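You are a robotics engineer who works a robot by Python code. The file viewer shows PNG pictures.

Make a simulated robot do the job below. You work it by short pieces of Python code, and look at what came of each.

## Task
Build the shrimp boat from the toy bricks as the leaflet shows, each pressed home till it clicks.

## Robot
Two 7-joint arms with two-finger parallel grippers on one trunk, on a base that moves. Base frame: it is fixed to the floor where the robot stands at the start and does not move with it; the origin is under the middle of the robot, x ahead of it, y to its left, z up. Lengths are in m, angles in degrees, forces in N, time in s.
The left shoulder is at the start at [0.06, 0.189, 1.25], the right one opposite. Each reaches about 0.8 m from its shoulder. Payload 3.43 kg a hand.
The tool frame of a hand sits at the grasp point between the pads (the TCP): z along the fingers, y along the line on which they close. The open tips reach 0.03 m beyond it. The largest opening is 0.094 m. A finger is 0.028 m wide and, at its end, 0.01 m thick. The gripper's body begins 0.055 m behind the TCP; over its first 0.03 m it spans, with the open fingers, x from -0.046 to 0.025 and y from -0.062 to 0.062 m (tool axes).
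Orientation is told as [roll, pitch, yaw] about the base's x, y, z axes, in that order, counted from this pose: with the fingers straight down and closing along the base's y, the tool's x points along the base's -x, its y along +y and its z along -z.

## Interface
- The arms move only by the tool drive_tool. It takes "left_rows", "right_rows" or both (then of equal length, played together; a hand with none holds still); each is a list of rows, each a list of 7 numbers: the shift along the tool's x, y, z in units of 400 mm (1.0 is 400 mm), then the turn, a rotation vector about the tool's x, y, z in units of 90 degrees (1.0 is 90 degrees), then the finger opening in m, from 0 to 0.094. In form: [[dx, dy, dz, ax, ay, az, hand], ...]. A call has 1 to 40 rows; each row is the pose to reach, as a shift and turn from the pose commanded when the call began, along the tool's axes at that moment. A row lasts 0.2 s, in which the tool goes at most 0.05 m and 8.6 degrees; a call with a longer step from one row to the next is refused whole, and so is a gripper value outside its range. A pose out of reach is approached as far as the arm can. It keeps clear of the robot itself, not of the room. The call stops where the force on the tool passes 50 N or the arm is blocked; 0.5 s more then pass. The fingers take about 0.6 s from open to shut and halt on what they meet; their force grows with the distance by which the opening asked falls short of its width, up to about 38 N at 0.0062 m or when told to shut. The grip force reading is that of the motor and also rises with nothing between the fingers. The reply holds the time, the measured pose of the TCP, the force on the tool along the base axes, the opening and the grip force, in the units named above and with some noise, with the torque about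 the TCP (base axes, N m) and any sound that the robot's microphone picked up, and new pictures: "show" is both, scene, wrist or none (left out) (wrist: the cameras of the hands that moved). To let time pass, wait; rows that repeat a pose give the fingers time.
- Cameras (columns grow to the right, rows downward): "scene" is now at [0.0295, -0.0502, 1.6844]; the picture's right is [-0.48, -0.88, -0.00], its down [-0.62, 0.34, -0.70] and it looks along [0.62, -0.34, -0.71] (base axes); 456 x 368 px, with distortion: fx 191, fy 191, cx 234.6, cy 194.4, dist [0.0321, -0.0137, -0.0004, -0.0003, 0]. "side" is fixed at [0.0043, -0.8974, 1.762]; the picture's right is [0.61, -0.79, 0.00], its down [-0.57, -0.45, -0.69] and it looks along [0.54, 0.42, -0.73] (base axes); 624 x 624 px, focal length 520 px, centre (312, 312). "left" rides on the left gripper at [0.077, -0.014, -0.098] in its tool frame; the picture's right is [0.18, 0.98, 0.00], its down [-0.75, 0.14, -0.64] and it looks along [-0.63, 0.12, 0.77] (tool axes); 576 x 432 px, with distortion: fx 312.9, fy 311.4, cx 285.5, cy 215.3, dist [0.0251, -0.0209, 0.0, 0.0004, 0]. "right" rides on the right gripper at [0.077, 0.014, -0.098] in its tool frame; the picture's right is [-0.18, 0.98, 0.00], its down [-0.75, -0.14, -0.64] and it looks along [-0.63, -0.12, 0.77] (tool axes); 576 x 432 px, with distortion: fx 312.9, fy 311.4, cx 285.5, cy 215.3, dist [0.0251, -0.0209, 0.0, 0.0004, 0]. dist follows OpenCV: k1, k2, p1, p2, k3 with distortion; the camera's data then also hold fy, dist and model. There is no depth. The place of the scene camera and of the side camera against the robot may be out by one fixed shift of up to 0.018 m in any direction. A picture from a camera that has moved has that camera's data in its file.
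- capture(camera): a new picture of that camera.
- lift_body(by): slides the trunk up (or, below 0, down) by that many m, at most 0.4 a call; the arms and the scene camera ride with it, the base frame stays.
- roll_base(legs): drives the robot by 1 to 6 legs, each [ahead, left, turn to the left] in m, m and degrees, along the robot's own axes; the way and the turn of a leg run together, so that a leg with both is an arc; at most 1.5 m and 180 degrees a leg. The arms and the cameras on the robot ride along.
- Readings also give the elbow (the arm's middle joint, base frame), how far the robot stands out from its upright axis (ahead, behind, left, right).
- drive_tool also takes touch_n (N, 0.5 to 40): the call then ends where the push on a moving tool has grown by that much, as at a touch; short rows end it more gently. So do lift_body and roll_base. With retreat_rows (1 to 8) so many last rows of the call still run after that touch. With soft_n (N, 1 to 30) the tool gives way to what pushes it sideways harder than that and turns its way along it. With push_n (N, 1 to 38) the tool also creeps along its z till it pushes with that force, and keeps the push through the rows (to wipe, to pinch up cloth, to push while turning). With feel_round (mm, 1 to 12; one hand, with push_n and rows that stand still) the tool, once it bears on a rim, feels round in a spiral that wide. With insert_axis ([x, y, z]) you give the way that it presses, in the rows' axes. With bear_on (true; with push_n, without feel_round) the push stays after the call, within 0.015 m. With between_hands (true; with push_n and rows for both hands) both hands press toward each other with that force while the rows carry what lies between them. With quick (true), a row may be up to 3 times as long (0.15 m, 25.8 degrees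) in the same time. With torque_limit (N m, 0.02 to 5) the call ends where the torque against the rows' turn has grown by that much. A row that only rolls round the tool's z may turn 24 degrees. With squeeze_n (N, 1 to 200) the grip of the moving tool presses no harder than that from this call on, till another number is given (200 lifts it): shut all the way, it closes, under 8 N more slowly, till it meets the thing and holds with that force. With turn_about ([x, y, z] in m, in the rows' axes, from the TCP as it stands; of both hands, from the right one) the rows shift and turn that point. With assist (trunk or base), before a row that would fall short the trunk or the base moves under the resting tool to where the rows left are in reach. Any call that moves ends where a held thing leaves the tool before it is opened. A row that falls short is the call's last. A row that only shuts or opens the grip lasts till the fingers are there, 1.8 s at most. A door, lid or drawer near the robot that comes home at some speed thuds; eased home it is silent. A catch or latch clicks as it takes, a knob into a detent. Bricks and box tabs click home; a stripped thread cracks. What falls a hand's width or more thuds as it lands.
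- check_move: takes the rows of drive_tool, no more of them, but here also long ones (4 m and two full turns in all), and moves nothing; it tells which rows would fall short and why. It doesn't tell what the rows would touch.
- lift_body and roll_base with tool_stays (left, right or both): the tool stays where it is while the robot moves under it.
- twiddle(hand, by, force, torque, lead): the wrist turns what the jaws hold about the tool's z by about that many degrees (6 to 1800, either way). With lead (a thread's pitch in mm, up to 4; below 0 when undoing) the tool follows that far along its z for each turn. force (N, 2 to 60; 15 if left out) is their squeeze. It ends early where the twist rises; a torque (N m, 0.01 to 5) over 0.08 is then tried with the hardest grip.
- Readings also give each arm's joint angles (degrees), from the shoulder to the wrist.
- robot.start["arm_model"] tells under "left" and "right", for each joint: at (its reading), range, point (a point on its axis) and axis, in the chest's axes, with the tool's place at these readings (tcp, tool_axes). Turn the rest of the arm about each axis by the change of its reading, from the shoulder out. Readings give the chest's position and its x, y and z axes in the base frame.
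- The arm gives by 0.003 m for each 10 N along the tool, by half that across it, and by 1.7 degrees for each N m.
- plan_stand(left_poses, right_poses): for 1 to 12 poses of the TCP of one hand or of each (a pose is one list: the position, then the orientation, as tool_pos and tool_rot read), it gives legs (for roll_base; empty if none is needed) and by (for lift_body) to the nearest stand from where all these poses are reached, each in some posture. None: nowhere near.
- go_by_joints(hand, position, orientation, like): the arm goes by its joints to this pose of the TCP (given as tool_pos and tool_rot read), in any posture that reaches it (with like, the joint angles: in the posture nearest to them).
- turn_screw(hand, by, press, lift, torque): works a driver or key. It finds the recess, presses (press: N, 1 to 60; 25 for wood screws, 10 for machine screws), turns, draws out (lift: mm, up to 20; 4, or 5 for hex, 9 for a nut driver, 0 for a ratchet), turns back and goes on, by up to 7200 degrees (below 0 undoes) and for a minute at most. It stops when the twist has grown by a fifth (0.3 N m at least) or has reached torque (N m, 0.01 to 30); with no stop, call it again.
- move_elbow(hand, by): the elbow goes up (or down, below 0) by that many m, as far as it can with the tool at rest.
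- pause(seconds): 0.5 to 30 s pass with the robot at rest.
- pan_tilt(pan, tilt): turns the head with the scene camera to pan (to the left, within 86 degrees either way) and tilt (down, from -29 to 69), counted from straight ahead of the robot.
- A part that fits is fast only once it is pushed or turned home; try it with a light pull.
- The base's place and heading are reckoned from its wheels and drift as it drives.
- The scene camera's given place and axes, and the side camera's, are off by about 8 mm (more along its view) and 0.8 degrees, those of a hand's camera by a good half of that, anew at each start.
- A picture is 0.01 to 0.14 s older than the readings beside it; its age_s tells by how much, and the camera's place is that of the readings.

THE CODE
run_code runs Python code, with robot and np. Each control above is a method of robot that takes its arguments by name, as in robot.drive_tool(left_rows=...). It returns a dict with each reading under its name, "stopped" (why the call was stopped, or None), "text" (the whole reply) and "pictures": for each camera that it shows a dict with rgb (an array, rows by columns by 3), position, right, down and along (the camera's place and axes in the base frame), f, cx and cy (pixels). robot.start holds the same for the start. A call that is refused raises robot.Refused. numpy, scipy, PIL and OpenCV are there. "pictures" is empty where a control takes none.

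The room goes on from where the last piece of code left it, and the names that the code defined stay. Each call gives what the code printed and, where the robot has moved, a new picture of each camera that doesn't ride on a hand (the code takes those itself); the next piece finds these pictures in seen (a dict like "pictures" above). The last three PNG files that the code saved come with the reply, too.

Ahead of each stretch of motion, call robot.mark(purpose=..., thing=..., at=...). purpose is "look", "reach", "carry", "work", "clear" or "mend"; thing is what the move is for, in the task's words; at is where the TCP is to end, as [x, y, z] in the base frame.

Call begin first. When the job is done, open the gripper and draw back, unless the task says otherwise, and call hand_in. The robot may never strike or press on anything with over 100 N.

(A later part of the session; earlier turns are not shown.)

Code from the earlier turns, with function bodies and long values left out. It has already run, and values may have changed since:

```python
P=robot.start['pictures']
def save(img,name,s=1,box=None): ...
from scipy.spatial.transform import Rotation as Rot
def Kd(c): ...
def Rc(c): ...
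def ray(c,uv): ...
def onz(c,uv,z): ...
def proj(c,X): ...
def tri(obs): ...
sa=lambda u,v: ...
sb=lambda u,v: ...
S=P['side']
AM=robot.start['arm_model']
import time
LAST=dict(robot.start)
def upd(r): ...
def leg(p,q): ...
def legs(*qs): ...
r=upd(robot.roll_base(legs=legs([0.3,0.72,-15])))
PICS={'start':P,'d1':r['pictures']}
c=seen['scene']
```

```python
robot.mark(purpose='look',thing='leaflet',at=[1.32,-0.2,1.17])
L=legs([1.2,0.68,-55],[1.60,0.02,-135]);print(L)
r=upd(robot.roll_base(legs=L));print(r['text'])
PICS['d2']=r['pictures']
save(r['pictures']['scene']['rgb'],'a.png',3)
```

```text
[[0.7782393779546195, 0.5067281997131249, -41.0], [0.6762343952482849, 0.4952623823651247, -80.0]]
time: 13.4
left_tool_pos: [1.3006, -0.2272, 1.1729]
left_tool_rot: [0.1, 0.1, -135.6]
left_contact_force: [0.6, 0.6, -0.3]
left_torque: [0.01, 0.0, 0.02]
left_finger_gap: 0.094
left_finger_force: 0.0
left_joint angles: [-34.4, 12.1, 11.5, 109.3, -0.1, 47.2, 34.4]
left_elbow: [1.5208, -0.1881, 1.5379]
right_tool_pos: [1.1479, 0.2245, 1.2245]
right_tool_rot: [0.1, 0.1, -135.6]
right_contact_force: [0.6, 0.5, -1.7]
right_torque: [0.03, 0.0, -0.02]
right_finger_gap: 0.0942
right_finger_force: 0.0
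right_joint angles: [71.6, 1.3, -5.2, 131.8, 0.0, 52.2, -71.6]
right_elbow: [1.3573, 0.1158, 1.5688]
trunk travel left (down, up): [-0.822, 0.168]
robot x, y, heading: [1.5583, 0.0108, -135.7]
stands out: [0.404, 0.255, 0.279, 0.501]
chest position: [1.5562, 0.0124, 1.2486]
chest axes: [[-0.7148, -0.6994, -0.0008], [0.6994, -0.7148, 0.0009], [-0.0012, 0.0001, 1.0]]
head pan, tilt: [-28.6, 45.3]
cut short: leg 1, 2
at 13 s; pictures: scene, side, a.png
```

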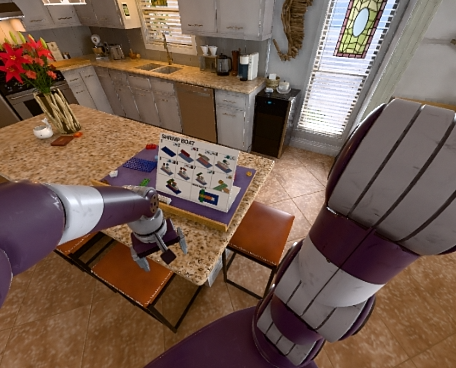

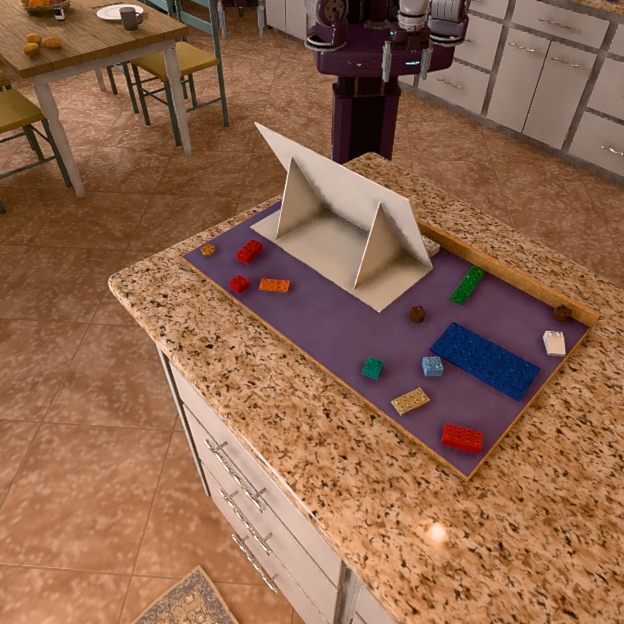

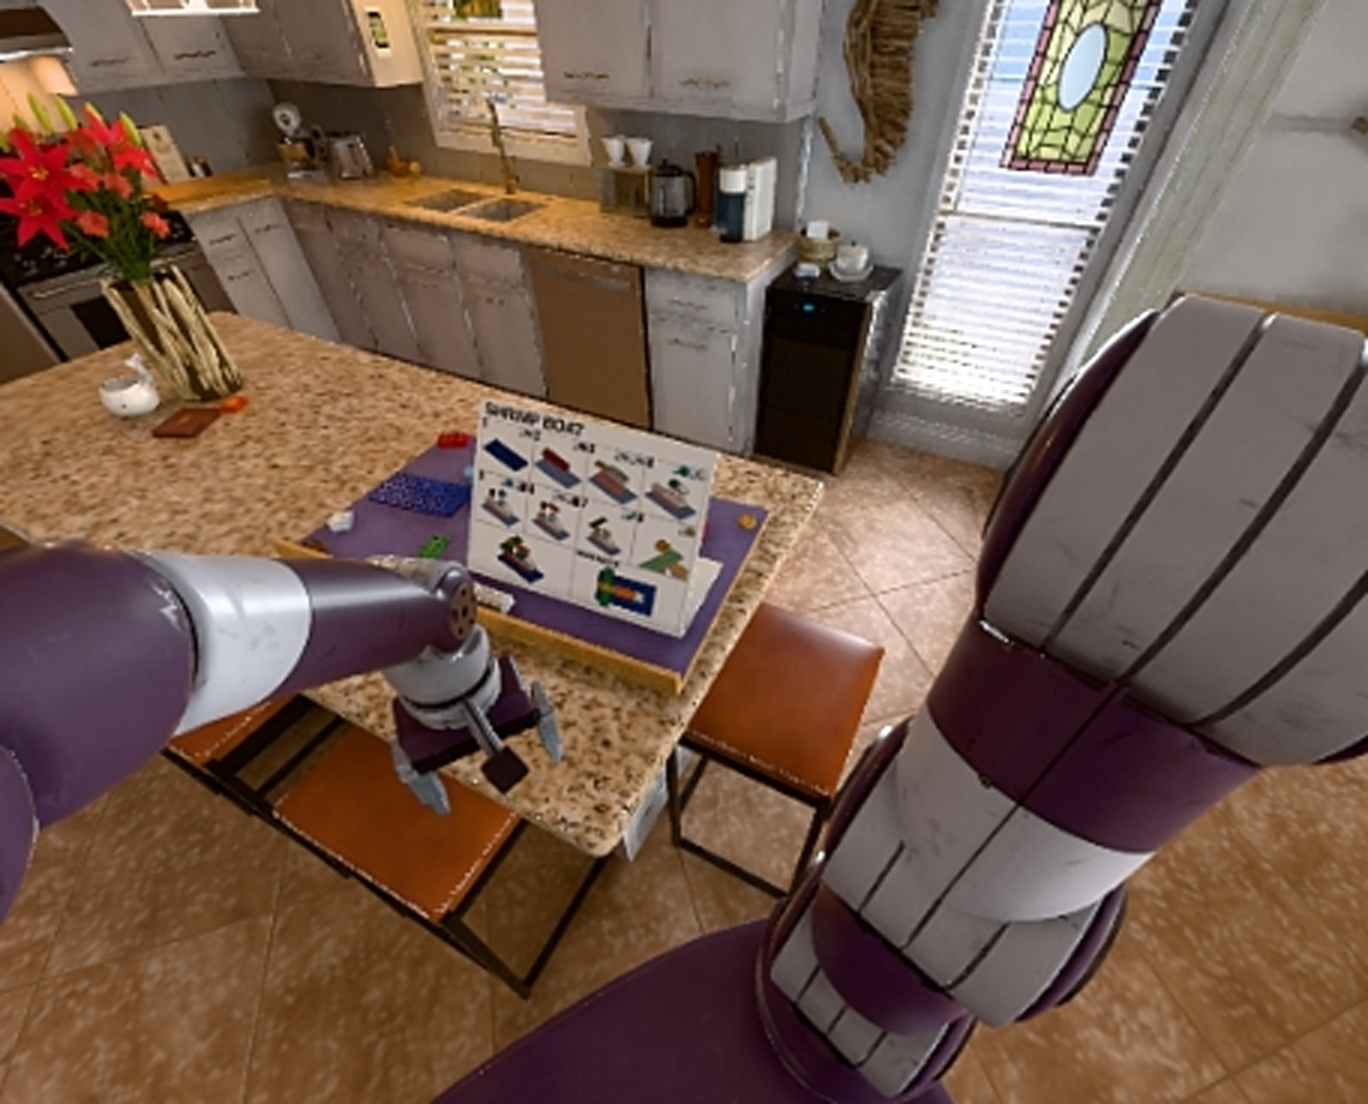

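```python
def cap(cam,n=1):
    ims=[]
    for i in range(n):
        r=robot.capture(camera=cam); c=r['pictures'][cam]; ims.append(c['rgb'].astype(float))
    c=dict(c); c['rgb']=np.clip(np.mean(ims,0)+.5,0,255).astype(np.uint8); return c
c=cap('scene',4);PICS['d2s']=c
save(c['rgb'],'a.png',8,(90,120,270,240))
print({a:b for a,b in c.items() if a!='rgb'})
print(robot.capture(camera='left')['text'])
```

```text
{'position': array([1.5015, 0.0256, 1.6844]), 'right': array([-2.715e-01,  9.624e-01, -4.000e-04]), 'down': array([ 0.6848,  0.1929, -0.7027]), 'along': array([-0.6763, -0.1911, -0.7115]), 'f': 191.0, 'cx': 234.6, 'cy': 194.4, 'fy': 191.0, 'dist': array([ 0.0321, -0.0137, -0.0004, -0.0003,  0.    ]), 'model': 'radial', 'age_s': 0.018}
taken
at 13 s; pictures: a.png
```

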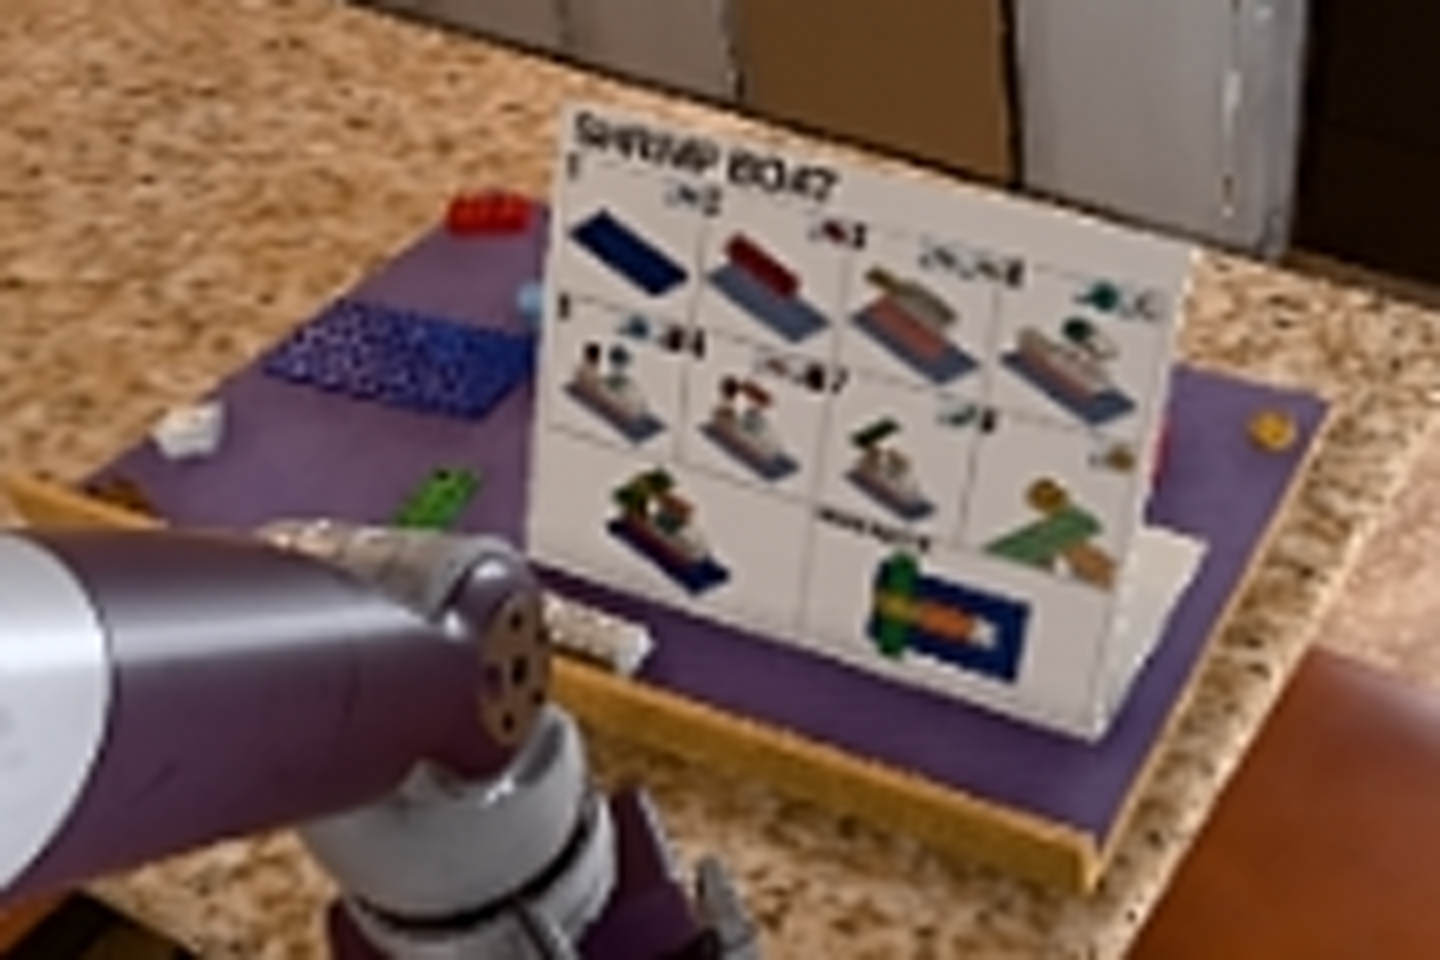

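```python
from scipy.spatial.transform import Slerp
from scipy.optimize import least_squares
R0=np.diag([-1.,1,-1])
def RPY(r): return Rot.from_euler('xyz',r,degrees=True).as_matrix()@R0
def toRPY(R): return Rot.from_matrix(R@R0.T).as_euler('xyz',degrees=True)
def Rz(a): return Rot.from_euler('z',a,degrees=True).as_matrix()
def pose(h): return np.array(LAST[h+'_tool_pos'],float),RPY(LAST[h+'_tool_rot'])
GAP={'left':0.094,'right':0.094}
def mkrows(h,wps,v=0.04,w=7.5,blend=0.03,start=None,ease=True):
    # wps: list of (pos,R,gap)
    p0,Ra=start if start is not None else pose(h)
    W=[(p0,Ra,GAP[h])]
    for p,R,g in wps:
        W.append((W[-1][0] if p is None else np.array(p,float),W[-1][1] if R is None else R,W[-1][2] if g is None else g))
    T=[0]
    for a,b in zip(W[:-1],W[1:]):
        ang=np.degrees(Rot.from_matrix(a[1].T@b[1]).magnitude())
        T.append(T[-1]+max(np.linalg.norm(b[0]-a[0])/v,ang/w,1e-3))
    T=np.array(T);sl=Slerp(T,Rot.from_matrix([x[1] for x in W]))
    Pp=np.array([x[0] for x in W]);G=[x[2] for x in W]
    f=lambda t:np.array([np.interp(t,T,Pp[:,i]) for i in range(3)]).T
    n=int(np.ceil(T[-1]+(1.0 if ease else 0)))
    st=np.ones(n)
    if ease and n>=3: st[0]=.6;st[-1]=.4
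    ts=np.cumsum(st)/st.sum()*T[-1];ts[-1]=T[-1]
    rows=[];path=[]
    for t in ts:
        b=min(blend/v,t,T[-1]-t)
        p=f(np.linspace(t-b,t+b,21)).mean(0)
        R=sl([min(t,T[-1])]).as_matrix()[0]
        rv=np.degrees(Rot.from_matrix(Ra.T@R).as_rotvec())
        rows.append([float(x) for x in list(Ra.T@(p-p0)/0.4)+list(rv/90)+[np.clip(np.interp(t,T,G),0,0.094)]]);path.append((p,R))
    return rows,path
def brief(r,h):
    ks=['time',h+'_tool_pos',h+'_tool_rot',h+'_contact_force',h+'_torque',h+'_finger_gap',h+'_finger_force',h+'_joint angles',h+'_elbow','chest position','stopped']
    print('; '.join(f"{k.replace(h+'_','')}={r.get(k)}" for k in ks))
    std=('time','left_','right_','trunk travel','robot x','stands out','chest','head pan')
    ex=[l for l in r['text'].split('\n') if not l.startswith(std) or l.split(':')[0] not in robot.start]
    if ex: print('  EXTRA:',ex)
def move(h,wps,v=0.04,w=7.5,blend=0.03,check=False,start=None,ease=True,**kw):
    rows,path=mkrows(h,wps,v,w,blend,start,ease)
    if check:
        r=robot.check_move(**{h+'_rows':rows});print(len(rows),r['text']);return r
    r=upd(robot.drive_tool(**{h+'_rows':rows},**kw));GAP[h]=rows[-1][6];brief(r,h);return r
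z8=lambda u,v:(90+(u+.5)/8-.5,120+(v+.5)/8-.5)
c=PICS['d2s']
TL=onz(c,z8(566,98),1.21);TR=onz(c,z8(1195,245),1.21);BR=onz(c,z8(1098,742),0.945);BL=onz(c,z8(524,562),0.945)
print(TL,TR,BR,BL)
ex=(TR-TL+BR-BL);ex/=np.linalg.norm(ex);ey=(BL-TL+BR-TR);ey/=np.linalg.norm(ey);nn=np.cross(ey,ex);print(ex,ey,nn)
CAMT={'left':np.array([0.077,-0.014,-0.098]),'right':np.array([0.077,0.014,-0.098])}
def leafview(a,b,d,pitch=-40,yaw=165):
    X=(1-b)*((1-a)*TL+a*TR)+b*((1-a)*BL+a*BR)
    R=RPY([0,pitch,yaw]);
    dirn=R@(np.array([-0.63,0.12,0.77])-0.33*np.array([-0.75,0.14,-0.64]));dirn/=np.linalg.norm(dirn)
    cp=X-dirn*d;p=cp-R@CAMT['left']
    tips=[p+R@np.array([x,y,0.03]) for x in(-.014,.014) for y in(-.057,.057)]
    print('dir',dirn.round(2),'tcp',p.round(3),'tip clear',min((t-TL)@nn for t in tips).round(3),'cam',cp.round(3))
    return p,R
p,R=leafview(0.5,0.55,0.30)
move('left',[(p,R,None)],check=True)
for a,b in((.27,.35),(.73,.35),(.73,.75),(.27,.75)):
    p,R=leafview(a,b,0.2);move('left',[(p,R,None)],check=True)
```

```text
[ 0.72139181 -0.58851554  1.21      ] [ 0.77528607 -0.15912226  1.21      ] [ 0.92982875 -0.17627232  0.945     ] [ 0.88390352 -0.60700109  0.945     ]
[0.11527901 0.99333315 0.        ] [ 0.51251703 -0.0576048  -0.85674266] [ 0.85103089 -0.09876444  0.51574078]
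dir [-0.86  0.16 -0.48] tcp [ 0.973 -0.413  1.182] tip clear 0.143 cam [ 1.095 -0.431  1.208]
11 left hand would fall short: row 10, 11 (row 10: joint 6 at its end (1 is at the shoulder); short by 0.022 m and 4.0 degrees; no clear posture reaches the last pose from here; it does with the base 0.1 m ahead and 0.0 to the left; it does with the tool turned by [-10.0, 25.0, 14.0] degrees about the base axes; with assist the robot looks for a place from which the rows are in reach)
dir [-0.86  0.16 -0.48] tcp [ 0.843 -0.493  1.187] tip clear 0.043 cam [ 0.965 -0.511  1.213]
15 left hand would fall short: row 8, 9, 10, 11, 12, 13, 14, 15 (row 8: joint 6 at its end (1 is at the shoulder); short by 0.003 m and 0.0 degrees; no clear posture reaches the last pose from here; it does with the base 0.3 m ahead and 0.0 to the left; with assist the robot looks for a place from which the rows are in reach)
dir [-0.86  0.16 -0.48] tcp [ 0.867 -0.295  1.187] tip clear 0.043 cam [ 0.988 -0.313  1.213]
12 left hand would fall short: row 9, 10, 11, 12 (row 9: joint 6 at its end (1 is at the shoulder); short by 0.021 m and 3.0 degrees; no clear posture reaches the last pose from here; it does with the base 0.2 m ahead and 0.0 to the left; with assist the robot looks for a place from which the rows are in reach)
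dir [-0.86  0.16 -0.48] tcp [ 0.929 -0.302  1.081] tip clear 0.043 cam [ 1.051 -0.32   1.107]
11 left hand would fall short: row 10, 11 (row 10: the arm is stretched; short by 0.006 m and 1.0 degrees; no clear posture reaches the last pose from here; it does with the base 0.1 m ahead and 0.0 to the left; it does with the tool turned by [-10.0, 25.0, 14.0] degrees about the base axes; with assist the robot looks for a place from which the rows are in reach)
dir [-0.86  0.16 -0.48] tcp [ 0.907 -0.5    1.081] tip clear 0.044 cam [ 1.029 -0.518  1.107]
14 left hand would fall short: row 10, 11, 12, 13, 14 (row 10: joint 6 at its end (1 is at the shoulder); short by 0.013 m and 2.0 degrees; no clear posture reaches the last pose from here; it does with the base 0.2 m ahead and 0.0 to the left; with assist the robot looks for a place from which the rows are in reach)
at 13 s; pictures: scene, side
```

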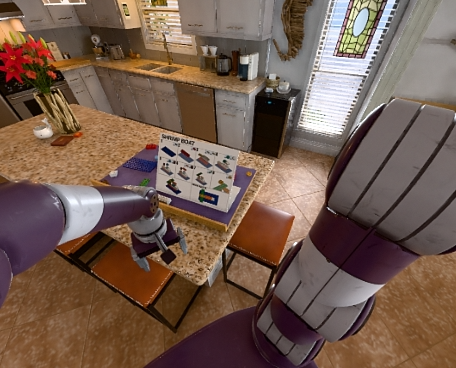

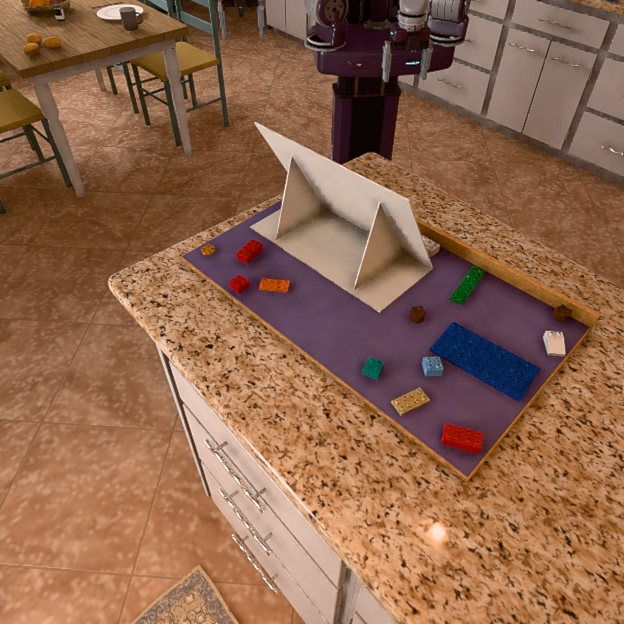

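```python
c=PICS['d2s']
save(c['rgb'],'a.png',6,(40,190,260,345))
save(np.hstack([P['side']['rgb'][440:624,0:200],PICS['d1']['side']['rgb'][290:474,0:200]]),'b.png',4)
cl=cap('left');PICS['d2l']=cl;save(cl['rgb'],'c.png',2)
print(onz(c,(527/3,995/3),0),onz(c,(676/3,845/3),0), onz(c,(600/3,855/3),0.93), onz(c,(0,520/3),0.93), onz(c,(822/3,480/3),0.93), onz(c,(222/3,312/3),0.93))
for z in (0.6,0.65,0.7):
    print(z,[onz(c,(u/3,v/3),z).round(3) for u,v in((437,918),(275,815),(205,765),(168,742))])
```

```text
[ 1.35090982 -0.45763978  0.        ] [ 0.92615619 -0.2192258   0.        ] [ 1.28090457 -0.17215038  0.93      ] [ 0.99951601 -1.60375006  0.93      ] [ 0.39928546 -0.01006282  0.93      ] [-0.00803752 -2.08097047  0.93      ]
0.6 [array([ 1.349, -0.481,  0.6  ]), array([ 1.279, -0.875,  0.6  ]), array([ 1.233, -1.086,  0.6  ]), array([ 1.213, -1.202,  0.6  ])]
0.65 [array([ 1.357, -0.458,  0.65 ]), array([ 1.289, -0.833,  0.65 ]), array([ 1.245, -1.035,  0.65 ]), array([ 1.226, -1.146,  0.65 ])]
0.7 [array([ 1.364, -0.434,  0.7  ]), array([ 1.299, -0.792,  0.7  ]), array([ 1.258, -0.984,  0.7  ]), array([ 1.239, -1.089,  0.7  ])]
at 13 s; pictures: a.png, b.png, c.png
```

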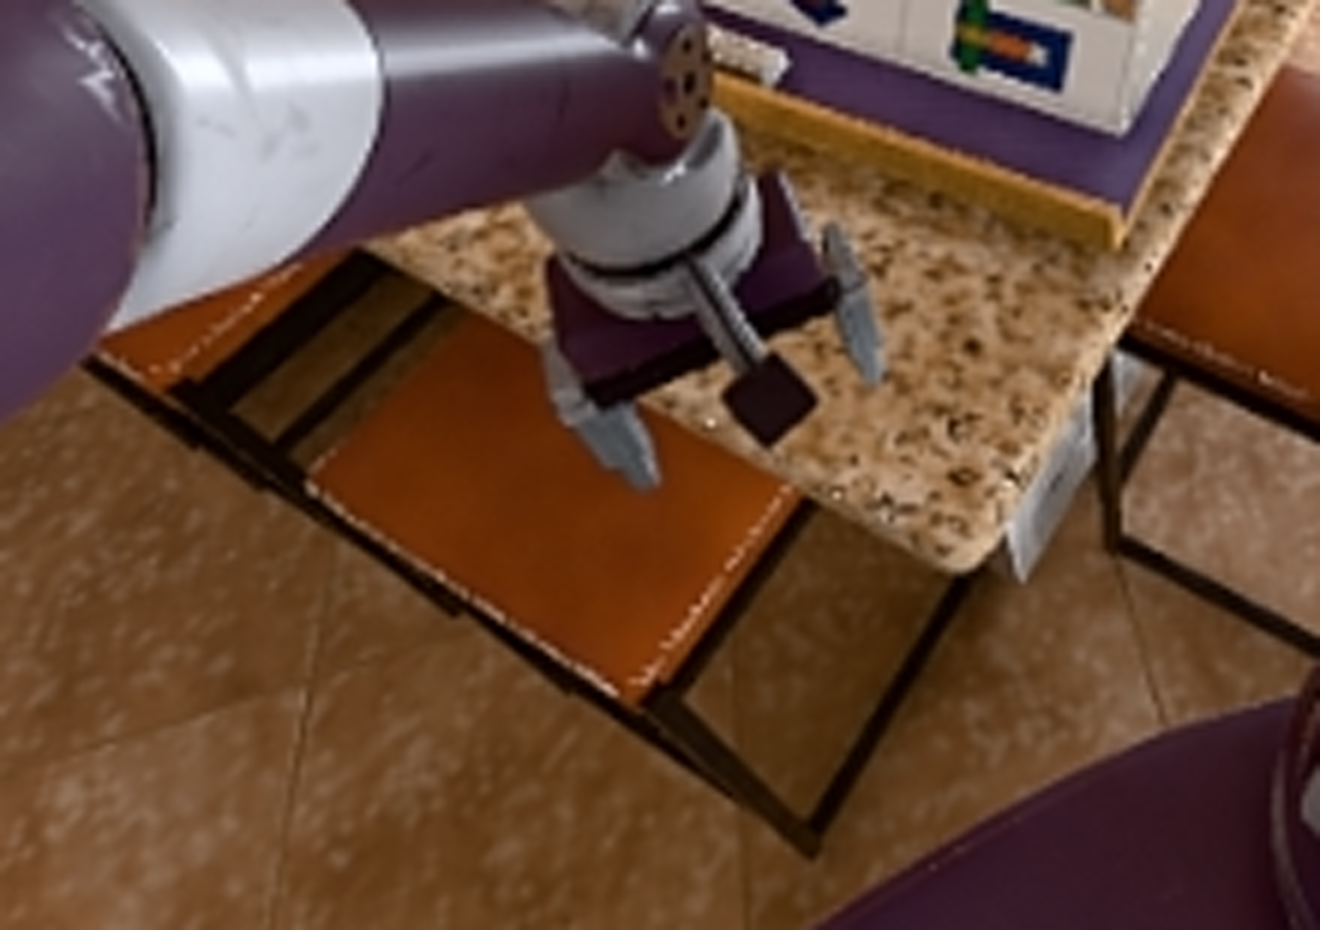

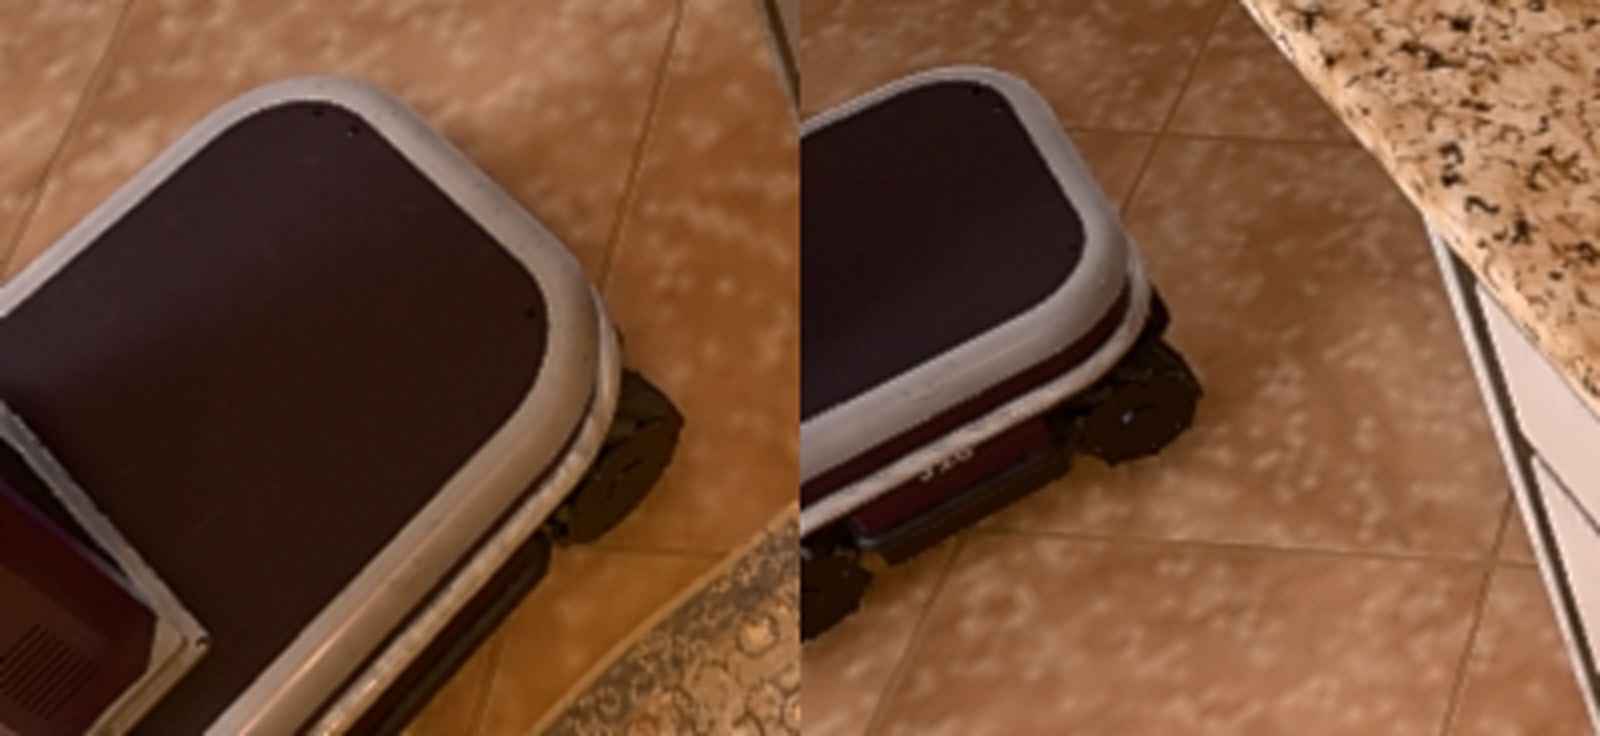

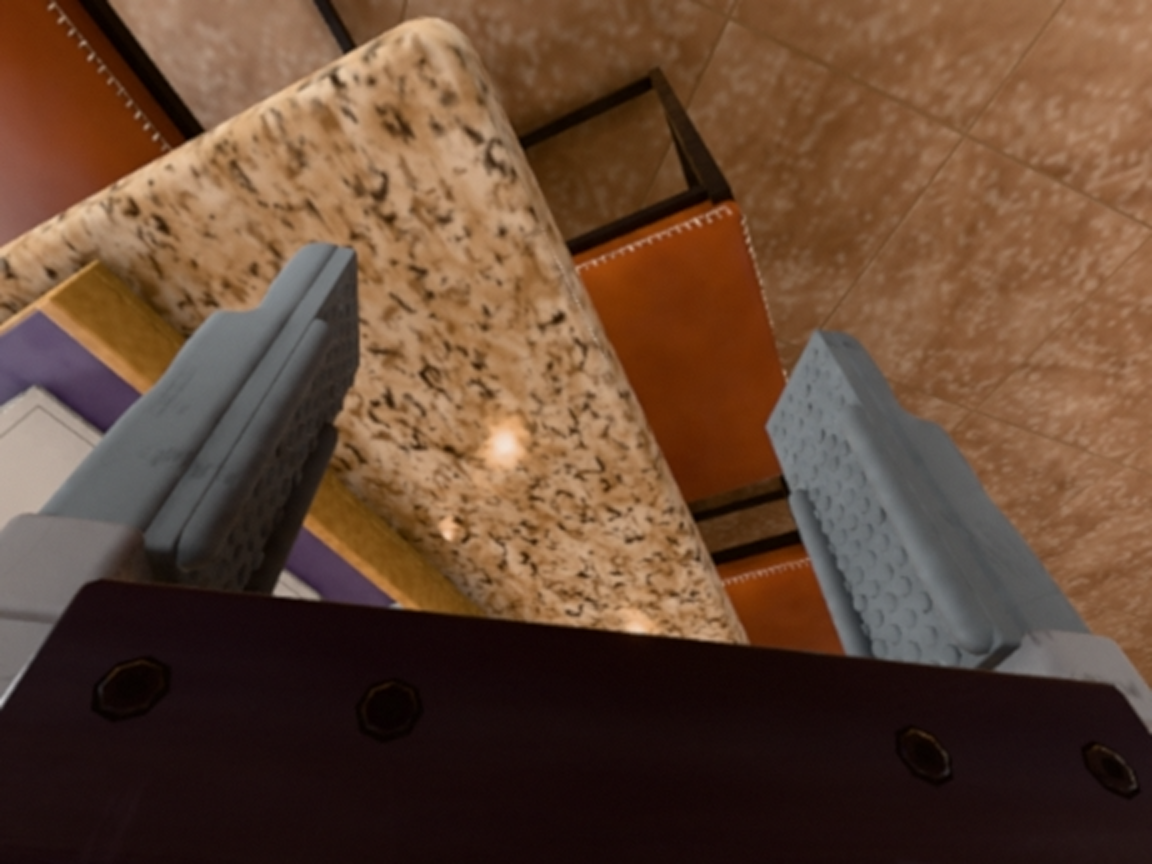

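```python
print('wheel',onz(S,(150,574),0),onz(S,(157.5,556.8),0.07),onz(S,(170.5,544),0.07))
X=onz(S,((1128-800)/4,290+415/4),0.07);print(Rz(14.3)@(X-[0.2913,0.7027,0]))
# base-top screw seen at two base places -> height
for z in (0.2,0.25,0.3):
    a=onz(S,(530/4,440+314/4),z);b=Rz(14.3)@(onz(S,((1072-800)/4,290+247/4),z)-[0.2913,0.7027,0]);print(z,a.round(3),b.round(3),onz(S,(352/4,440+130/4),z).round(3), onz(S,(110,440+590/4),z-0.06).round(3))
print(onz(cl,(328,36),0),onz(cl,(368,101),0.65),onz(cl,(405,273),0.65),onz(cl,(220,6),0.93),onz(cl,(373,320),0.93))
def fk(h,q,full=False):
    m=AM[h];R=np.eye(3);t=np.zeros(3);pts=[]
    for i in range(7):
        a=np.array(m['axis'][i]);a=a/np.linalg.norm(a);p=np.array(m['point'][i]);pts.append(R@p+t)
        Ri=Rot.from_rotvec(a*np.radians(q[i]-m['at'][i])).as_matrix()
        t=R@(p-Ri@p)+t;R=R@Ri
    out=(R@np.array(m['tcp'])+t,R@np.array(m['tool_axes']).T)
    return out+(pts,) if full else out
def ik(h,p,R,base,cz,q0=None,marg=2,tries=4):
    Rb=Rz(base[2]);pl=Rb.T@(np.array(p)-[base[0],base[1],cz]);Rl=Rb.T@R
    rg=np.array(AM[h]['range']);lo=rg[:,0]+marg;hi=rg[:,1]-marg
    def f(q):
        a,b=fk(h,q);return np.r_[(a-pl)*1000,np.degrees(Rot.from_matrix(b.T@Rl).as_rotvec())*4]
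    sh=np.array(AM[h]['point'][1]);d=pl-sh;az=np.degrees(np.arctan2(d[1],d[0]))*(1 if h=='left' else -1)
    best=None;rng=np.random.default_rng(0)
    for k in range(tries):
        q=np.array(q0 if (q0 is not None and k==0) else [az,60,20,50,rng.normal()*10*k,45,[0,90,-90,0][k%4]],float)
        s=least_squares(f,np.clip(q,lo+.1,hi-.1),bounds=(lo,hi),max_nfev=60)
        if best is None or s.cost<best.cost: best=s
        if s.cost<0.05:break
    return best.x.round(1),round(float(np.sqrt(2*best.cost)),1)
print(fk('left',LAST['left_joint angles'])[0])
```

```text
wheel [ 0.10765201 -0.16899826  0.        ] [ 0.15050841 -0.17737929  0.07      ] [ 0.20113738 -0.17993536  0.07      ]
[ 0.12228562 -0.15299129  0.07      ]
0.2 [ 0.166 -0.088  0.2  ] [ 0.152 -0.043  0.2  ] [0.173 0.142 0.2  ] [ 0.006 -0.165  0.14 ]
0.25 [ 0.161 -0.114  0.25 ] [ 0.151 -0.094  0.25 ] [0.168 0.109 0.25 ] [ 0.006 -0.187  0.19 ]
0.3 [ 0.156 -0.14   0.3  ] [ 0.15  -0.144  0.3  ] [0.163 0.075 0.3  ] [ 0.005 -0.21   0.24 ]
[ 1.33914123 -0.4370473   0.        ] [ 1.35028333 -0.44005943  0.65      ] [ 1.21355523 -0.98660169  0.65      ] [ 1.27585166 -0.15935564  0.93      ] [ 1.16814321 -0.71565139  0.93      ]
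[ 0.34833317 -0.00752923 -0.07633877]
at 13 s; pictures: none, as the robot has not moved
```

```python
def leafview(a,b,d,pitch=-40,yaw=183,h='right',pr=True):
    s=1 if h=='left' else -1
    X=(1-b)*((1-a)*TL+a*TR)+b*((1-a)*BL+a*BR)
    R=RPY([0,pitch,yaw]);
    dirn=R@(np.array([-0.63,0.12*s,0.77])-0.33*np.array([-0.75,0.14*s,-0.64]));dirn/=np.linalg.norm(dirn)
    cp=X-dirn*d;p=cp-R@CAMT[h]
    tips=[p+R@np.array([x,y,0.03]) for x in(-.014,.014) for y in(-.057,.057)]
    if pr:print('dir',dirn.round(2),'tcp',p.round(3),'tip clear',min((t-TL)@nn for t in tips).round(3),'cam',cp.round(3))
    return p,R
base=[1.615,-0.47,-101]
for cz in (1.25,1.33):
  for a,b,d in((.5,.55,.3),(.27,.35,.2),(.73,.35,.2),(.73,.75,.2),(.27,.75,.2)):
    p,R=leafview(a,b,d,pr=cz<1.3);print(cz,ik('right',p,R,base,cz))
```

```text
dir [-0.88  0.02 -0.48] tcp [ 0.976 -0.383  1.182] tip clear 0.142 cam [ 1.099 -0.391  1.208]
1.25 (array([  99.5,   30.7,  -19.9,  132.9,   94.7,   14.9, -113.2]), 0.0)
dir [-0.88  0.02 -0.48] tcp [ 0.845 -0.476  1.187] tip clear 0.042 cam [ 0.968 -0.484  1.213]
1.25 (array([ 82. ,  37.9,  -4.7,  96.5,  20.1,  11.3, -24.4]), 0.0)
dir [-0.88  0.02 -0.48] tcp [ 0.869 -0.278  1.187] tip clear 0.042 cam [ 0.991 -0.286  1.213]
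1.25 (array([106.8,  33. ,  15.7,  74.4,  43.8,  28.3, -64.8]), 0.0)
dir [-0.88  0.02 -0.48] tcp [ 0.931 -0.285  1.081] tip clear 0.042 cam [ 1.054 -0.293  1.107]
1.25 (array([110. ,  55.9, -22.4, 115.8, -79.6, -21.4,  51.5]), 0.0)
dir [-0.88  0.02 -0.48] tcp [ 0.909 -0.483  1.081] tip clear 0.042 cam [ 1.032 -0.491  1.107]
1.25 (array([ 81.4,  -4. ,  90. ,  44. ,  18.9,  10.8, -22.8]), 0.0)
1.33 (array([ 99.4,  20.6,  22.5, 112.6, -49.1, -19.7,  29. ]), 0.0)
1.33 (array([ 82. ,  22.3,  46.9,  63.4,  26.8,   8.6, -31.2]), 0.0)
1.33 (array([106.8,  47.6,   2. ,  86.1,  67. ,  20.9, -90.2]), 0.0)
1.33 (array([ 110. ,   27. ,   62.5,   55.1,   88.5,   21. , -115.7]), 0.0)
1.33 (array([  81.5,   11.1,   88.5,   41.3,   99.9,    3.5, -104.2]), 0.0)
at 13 s; pictures: none, as the robot has not moved
```

```python
robot.mark(purpose='look',thing='leaflet',at=[1.0,-0.39,1.2])
L=legs([1.665,-0.17,-104],[1.62,-0.49,-101]);print(L)
r=upd(robot.roll_base(legs=L));print(r['text'])
PICS['d3']=r['pictures']
save(r['pictures']['scene']['rgb'],'a.png',3)
cr=cap('right');PICS['d3r']=cr;save(cr['rgb'],'b.png',2)
```

```text
[[0.10504023520492503, 0.18488311330227347, 31.69999999999999], [0.3221913080511978, 0.025330249553861352, 3.0000000000000004]]
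time: 17.5
left_tool_pos: [1.5451, -0.8169, 1.1713]
left_tool_rot: [0.2, 0.2, -101.5]
left_contact_force: [-0.5, -0.5, -0.8]
left_torque: [0.01, 0.0, 0.03]
left_finger_gap: 0.094
left_finger_force: 0.0
left_joint angles: [-34.3, 12.1, 11.5, 109.3, 0.0, 47.2, 34.4]
left_elbow: [1.7039, -0.6598, 1.5346]
right_tool_pos: [1.1639, -0.5294, 1.2239]
right_tool_rot: [0.1, 0.1, -101.6]
right_contact_force: [-0.4, -0.7, -0.6]
right_torque: [0.07, 0.0, 0.04]
right_finger_gap: 0.0942
right_finger_force: 0.0
right_joint angles: [71.5, 1.3, -5.2, 131.8, 0.0, 52.2, -71.5]
right_elbow: [1.3991, -0.499, 1.5707]
trunk travel left (down, up): [-0.822, 0.168]
robot x, y, heading: [1.6222, -0.4728, -101.6]
stands out: [0.405, 0.253, 0.279, 0.501]
chest position: [1.6222, -0.4754, 1.2492]
chest axes: [[-0.1976, -0.9803, -0.0013], [0.9803, -0.1976, 0.001], [-0.0012, -0.0011, 1.0]]
head pan, tilt: [-28.6, 45.3]
at 18 s; pictures: scene, side, a.png, b.png
```

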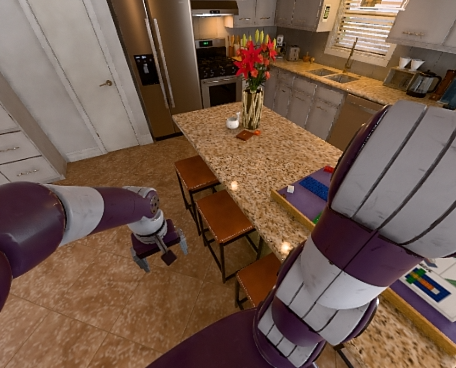

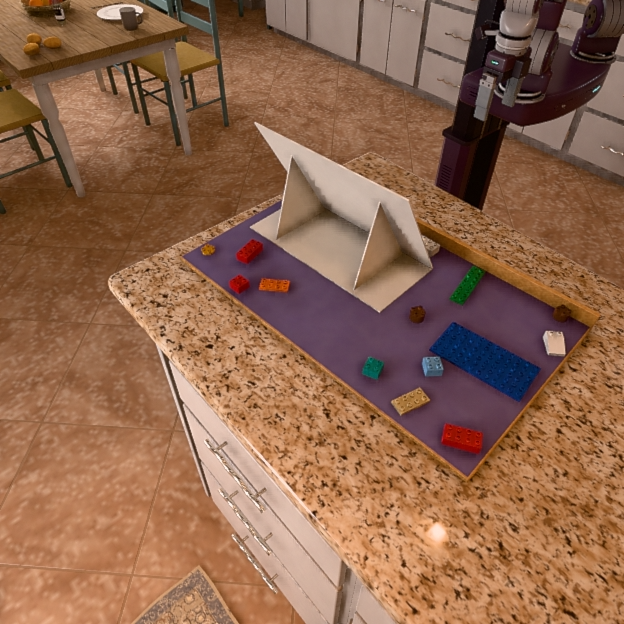

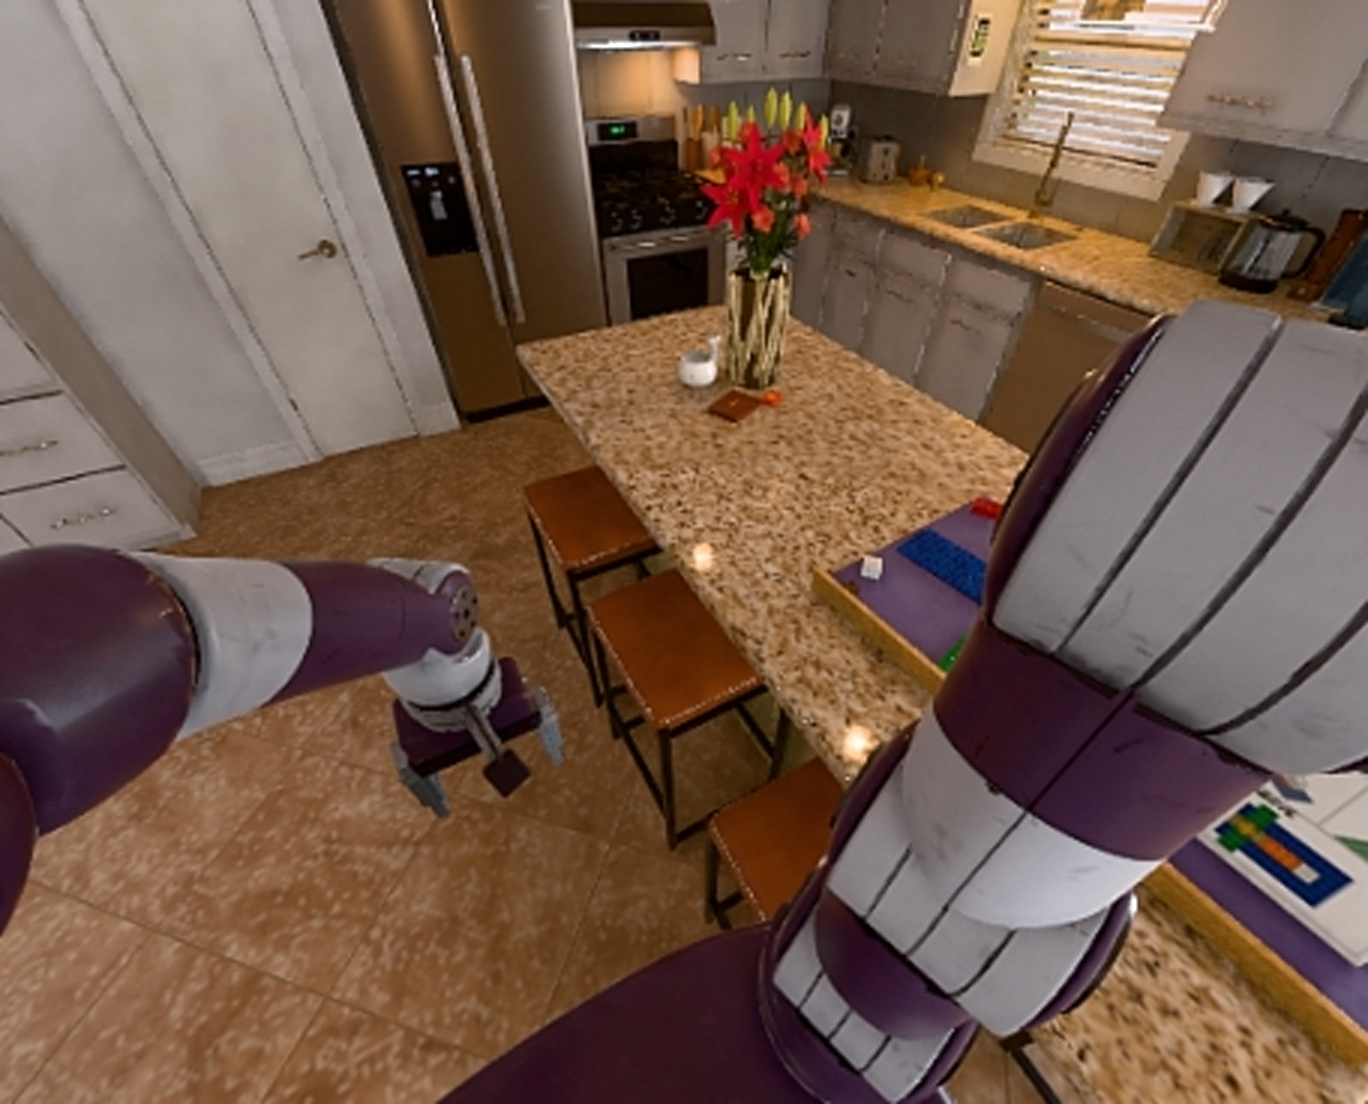

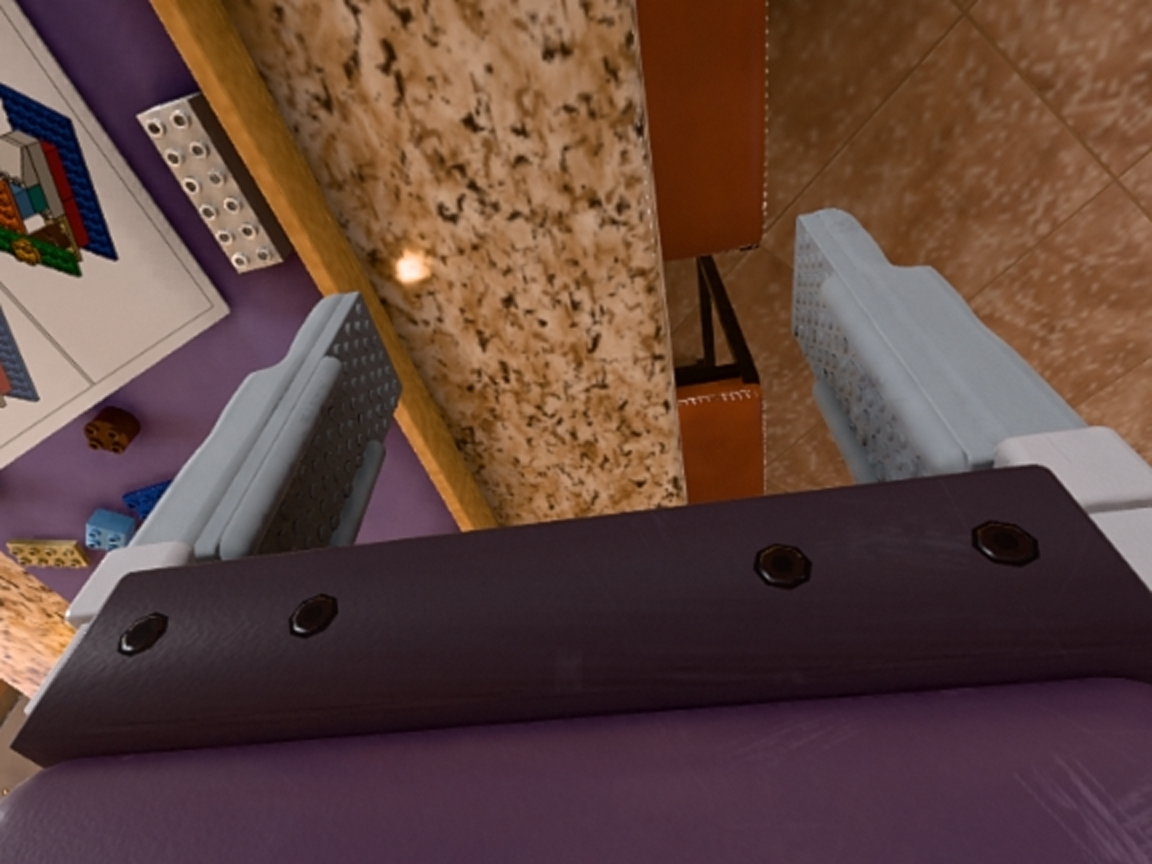

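```python
print(onz(cr,(114.5,156),0.945),BL)
d=onz(cr,(114.5,156),0.945)-BL;print(d)
p,R=leafview(.3,.45,.25,pitch=-30)
r=move('right',[(p,R,None)],check=True)
if np.linalg.norm(d)<0.04 and 'short' not in r['text']:
    robot.mark(purpose='look',thing='leaflet',at=p.tolist())
    move('right',[(p,R,None)])
    c=cap('right',4);PICS['l1']=c;save(c['rgb'][::-1,::-1],'a.png',2.5)
```

```text
[ 0.90158361 -0.56338831  0.945     ] [ 0.88390352 -0.60700109  0.945     ]
[0.01768009 0.04361277 0.        ]
dir [-0.78  0.03 -0.62] tcp [ 0.889 -0.467  1.2  ] tip clear 0.084 cam [ 1.005 -0.475  1.247]
12 every row is in reach
at 18 s; pictures: scene, side
```

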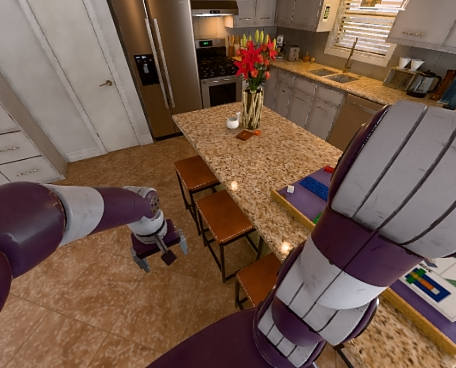

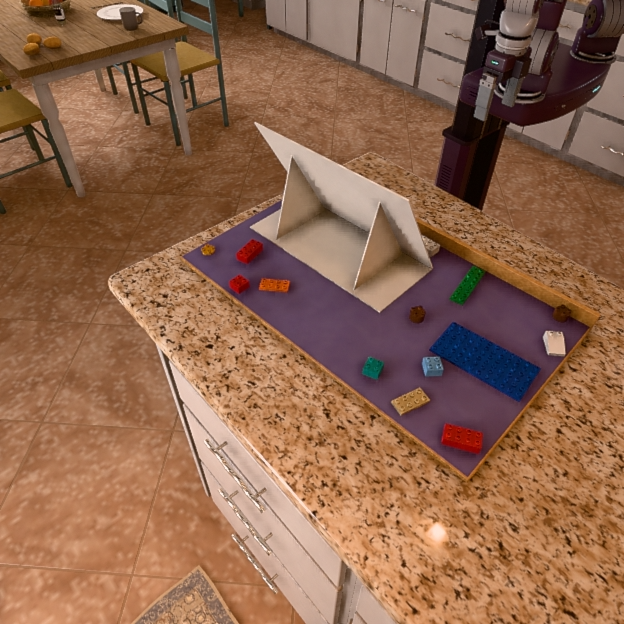

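```python
BL=BL+d;TL=BL-ey*0.31;BR=BL+ex*0.42;TR=TL+ex*0.42
p,R=leafview(.3,.42,.23,pitch=-30)
robot.mark(purpose='look',thing='leaflet',at=p.tolist())
move('right',[(p,R,None)])
c=cap('right',4);PICS['l1']=c;save(c['rgb'][::-1,::-1],'a.png',2.5)
```

```text
dir [-0.78  0.03 -0.62] tcp [ 0.887 -0.427  1.196] tip clear 0.063 cam [ 1.004 -0.435  1.243]
time=21.0; tool_pos=[0.8886, -0.4264, 1.1993]; tool_rot=[0.0, -30.3, -176.9]; contact_force=[0.3, 0.1, -0.2]; torque=[0.03, 0.0, 0.0]; finger_gap=0.0942; finger_force=0.1; joint angles=[88.3, 33.4, -3.8, 95.2, 14.4, 26.3, -24.1]; elbow=[1.2348, -0.4608, 1.4999]; chest position=[1.6223, -0.4764, 1.2491]; stopped=None
  EXTRA: ["right joints allow a turn about the tool's z of: [190.0, -140.0]"]
at 21 s; pictures: scene, side, a.png
```

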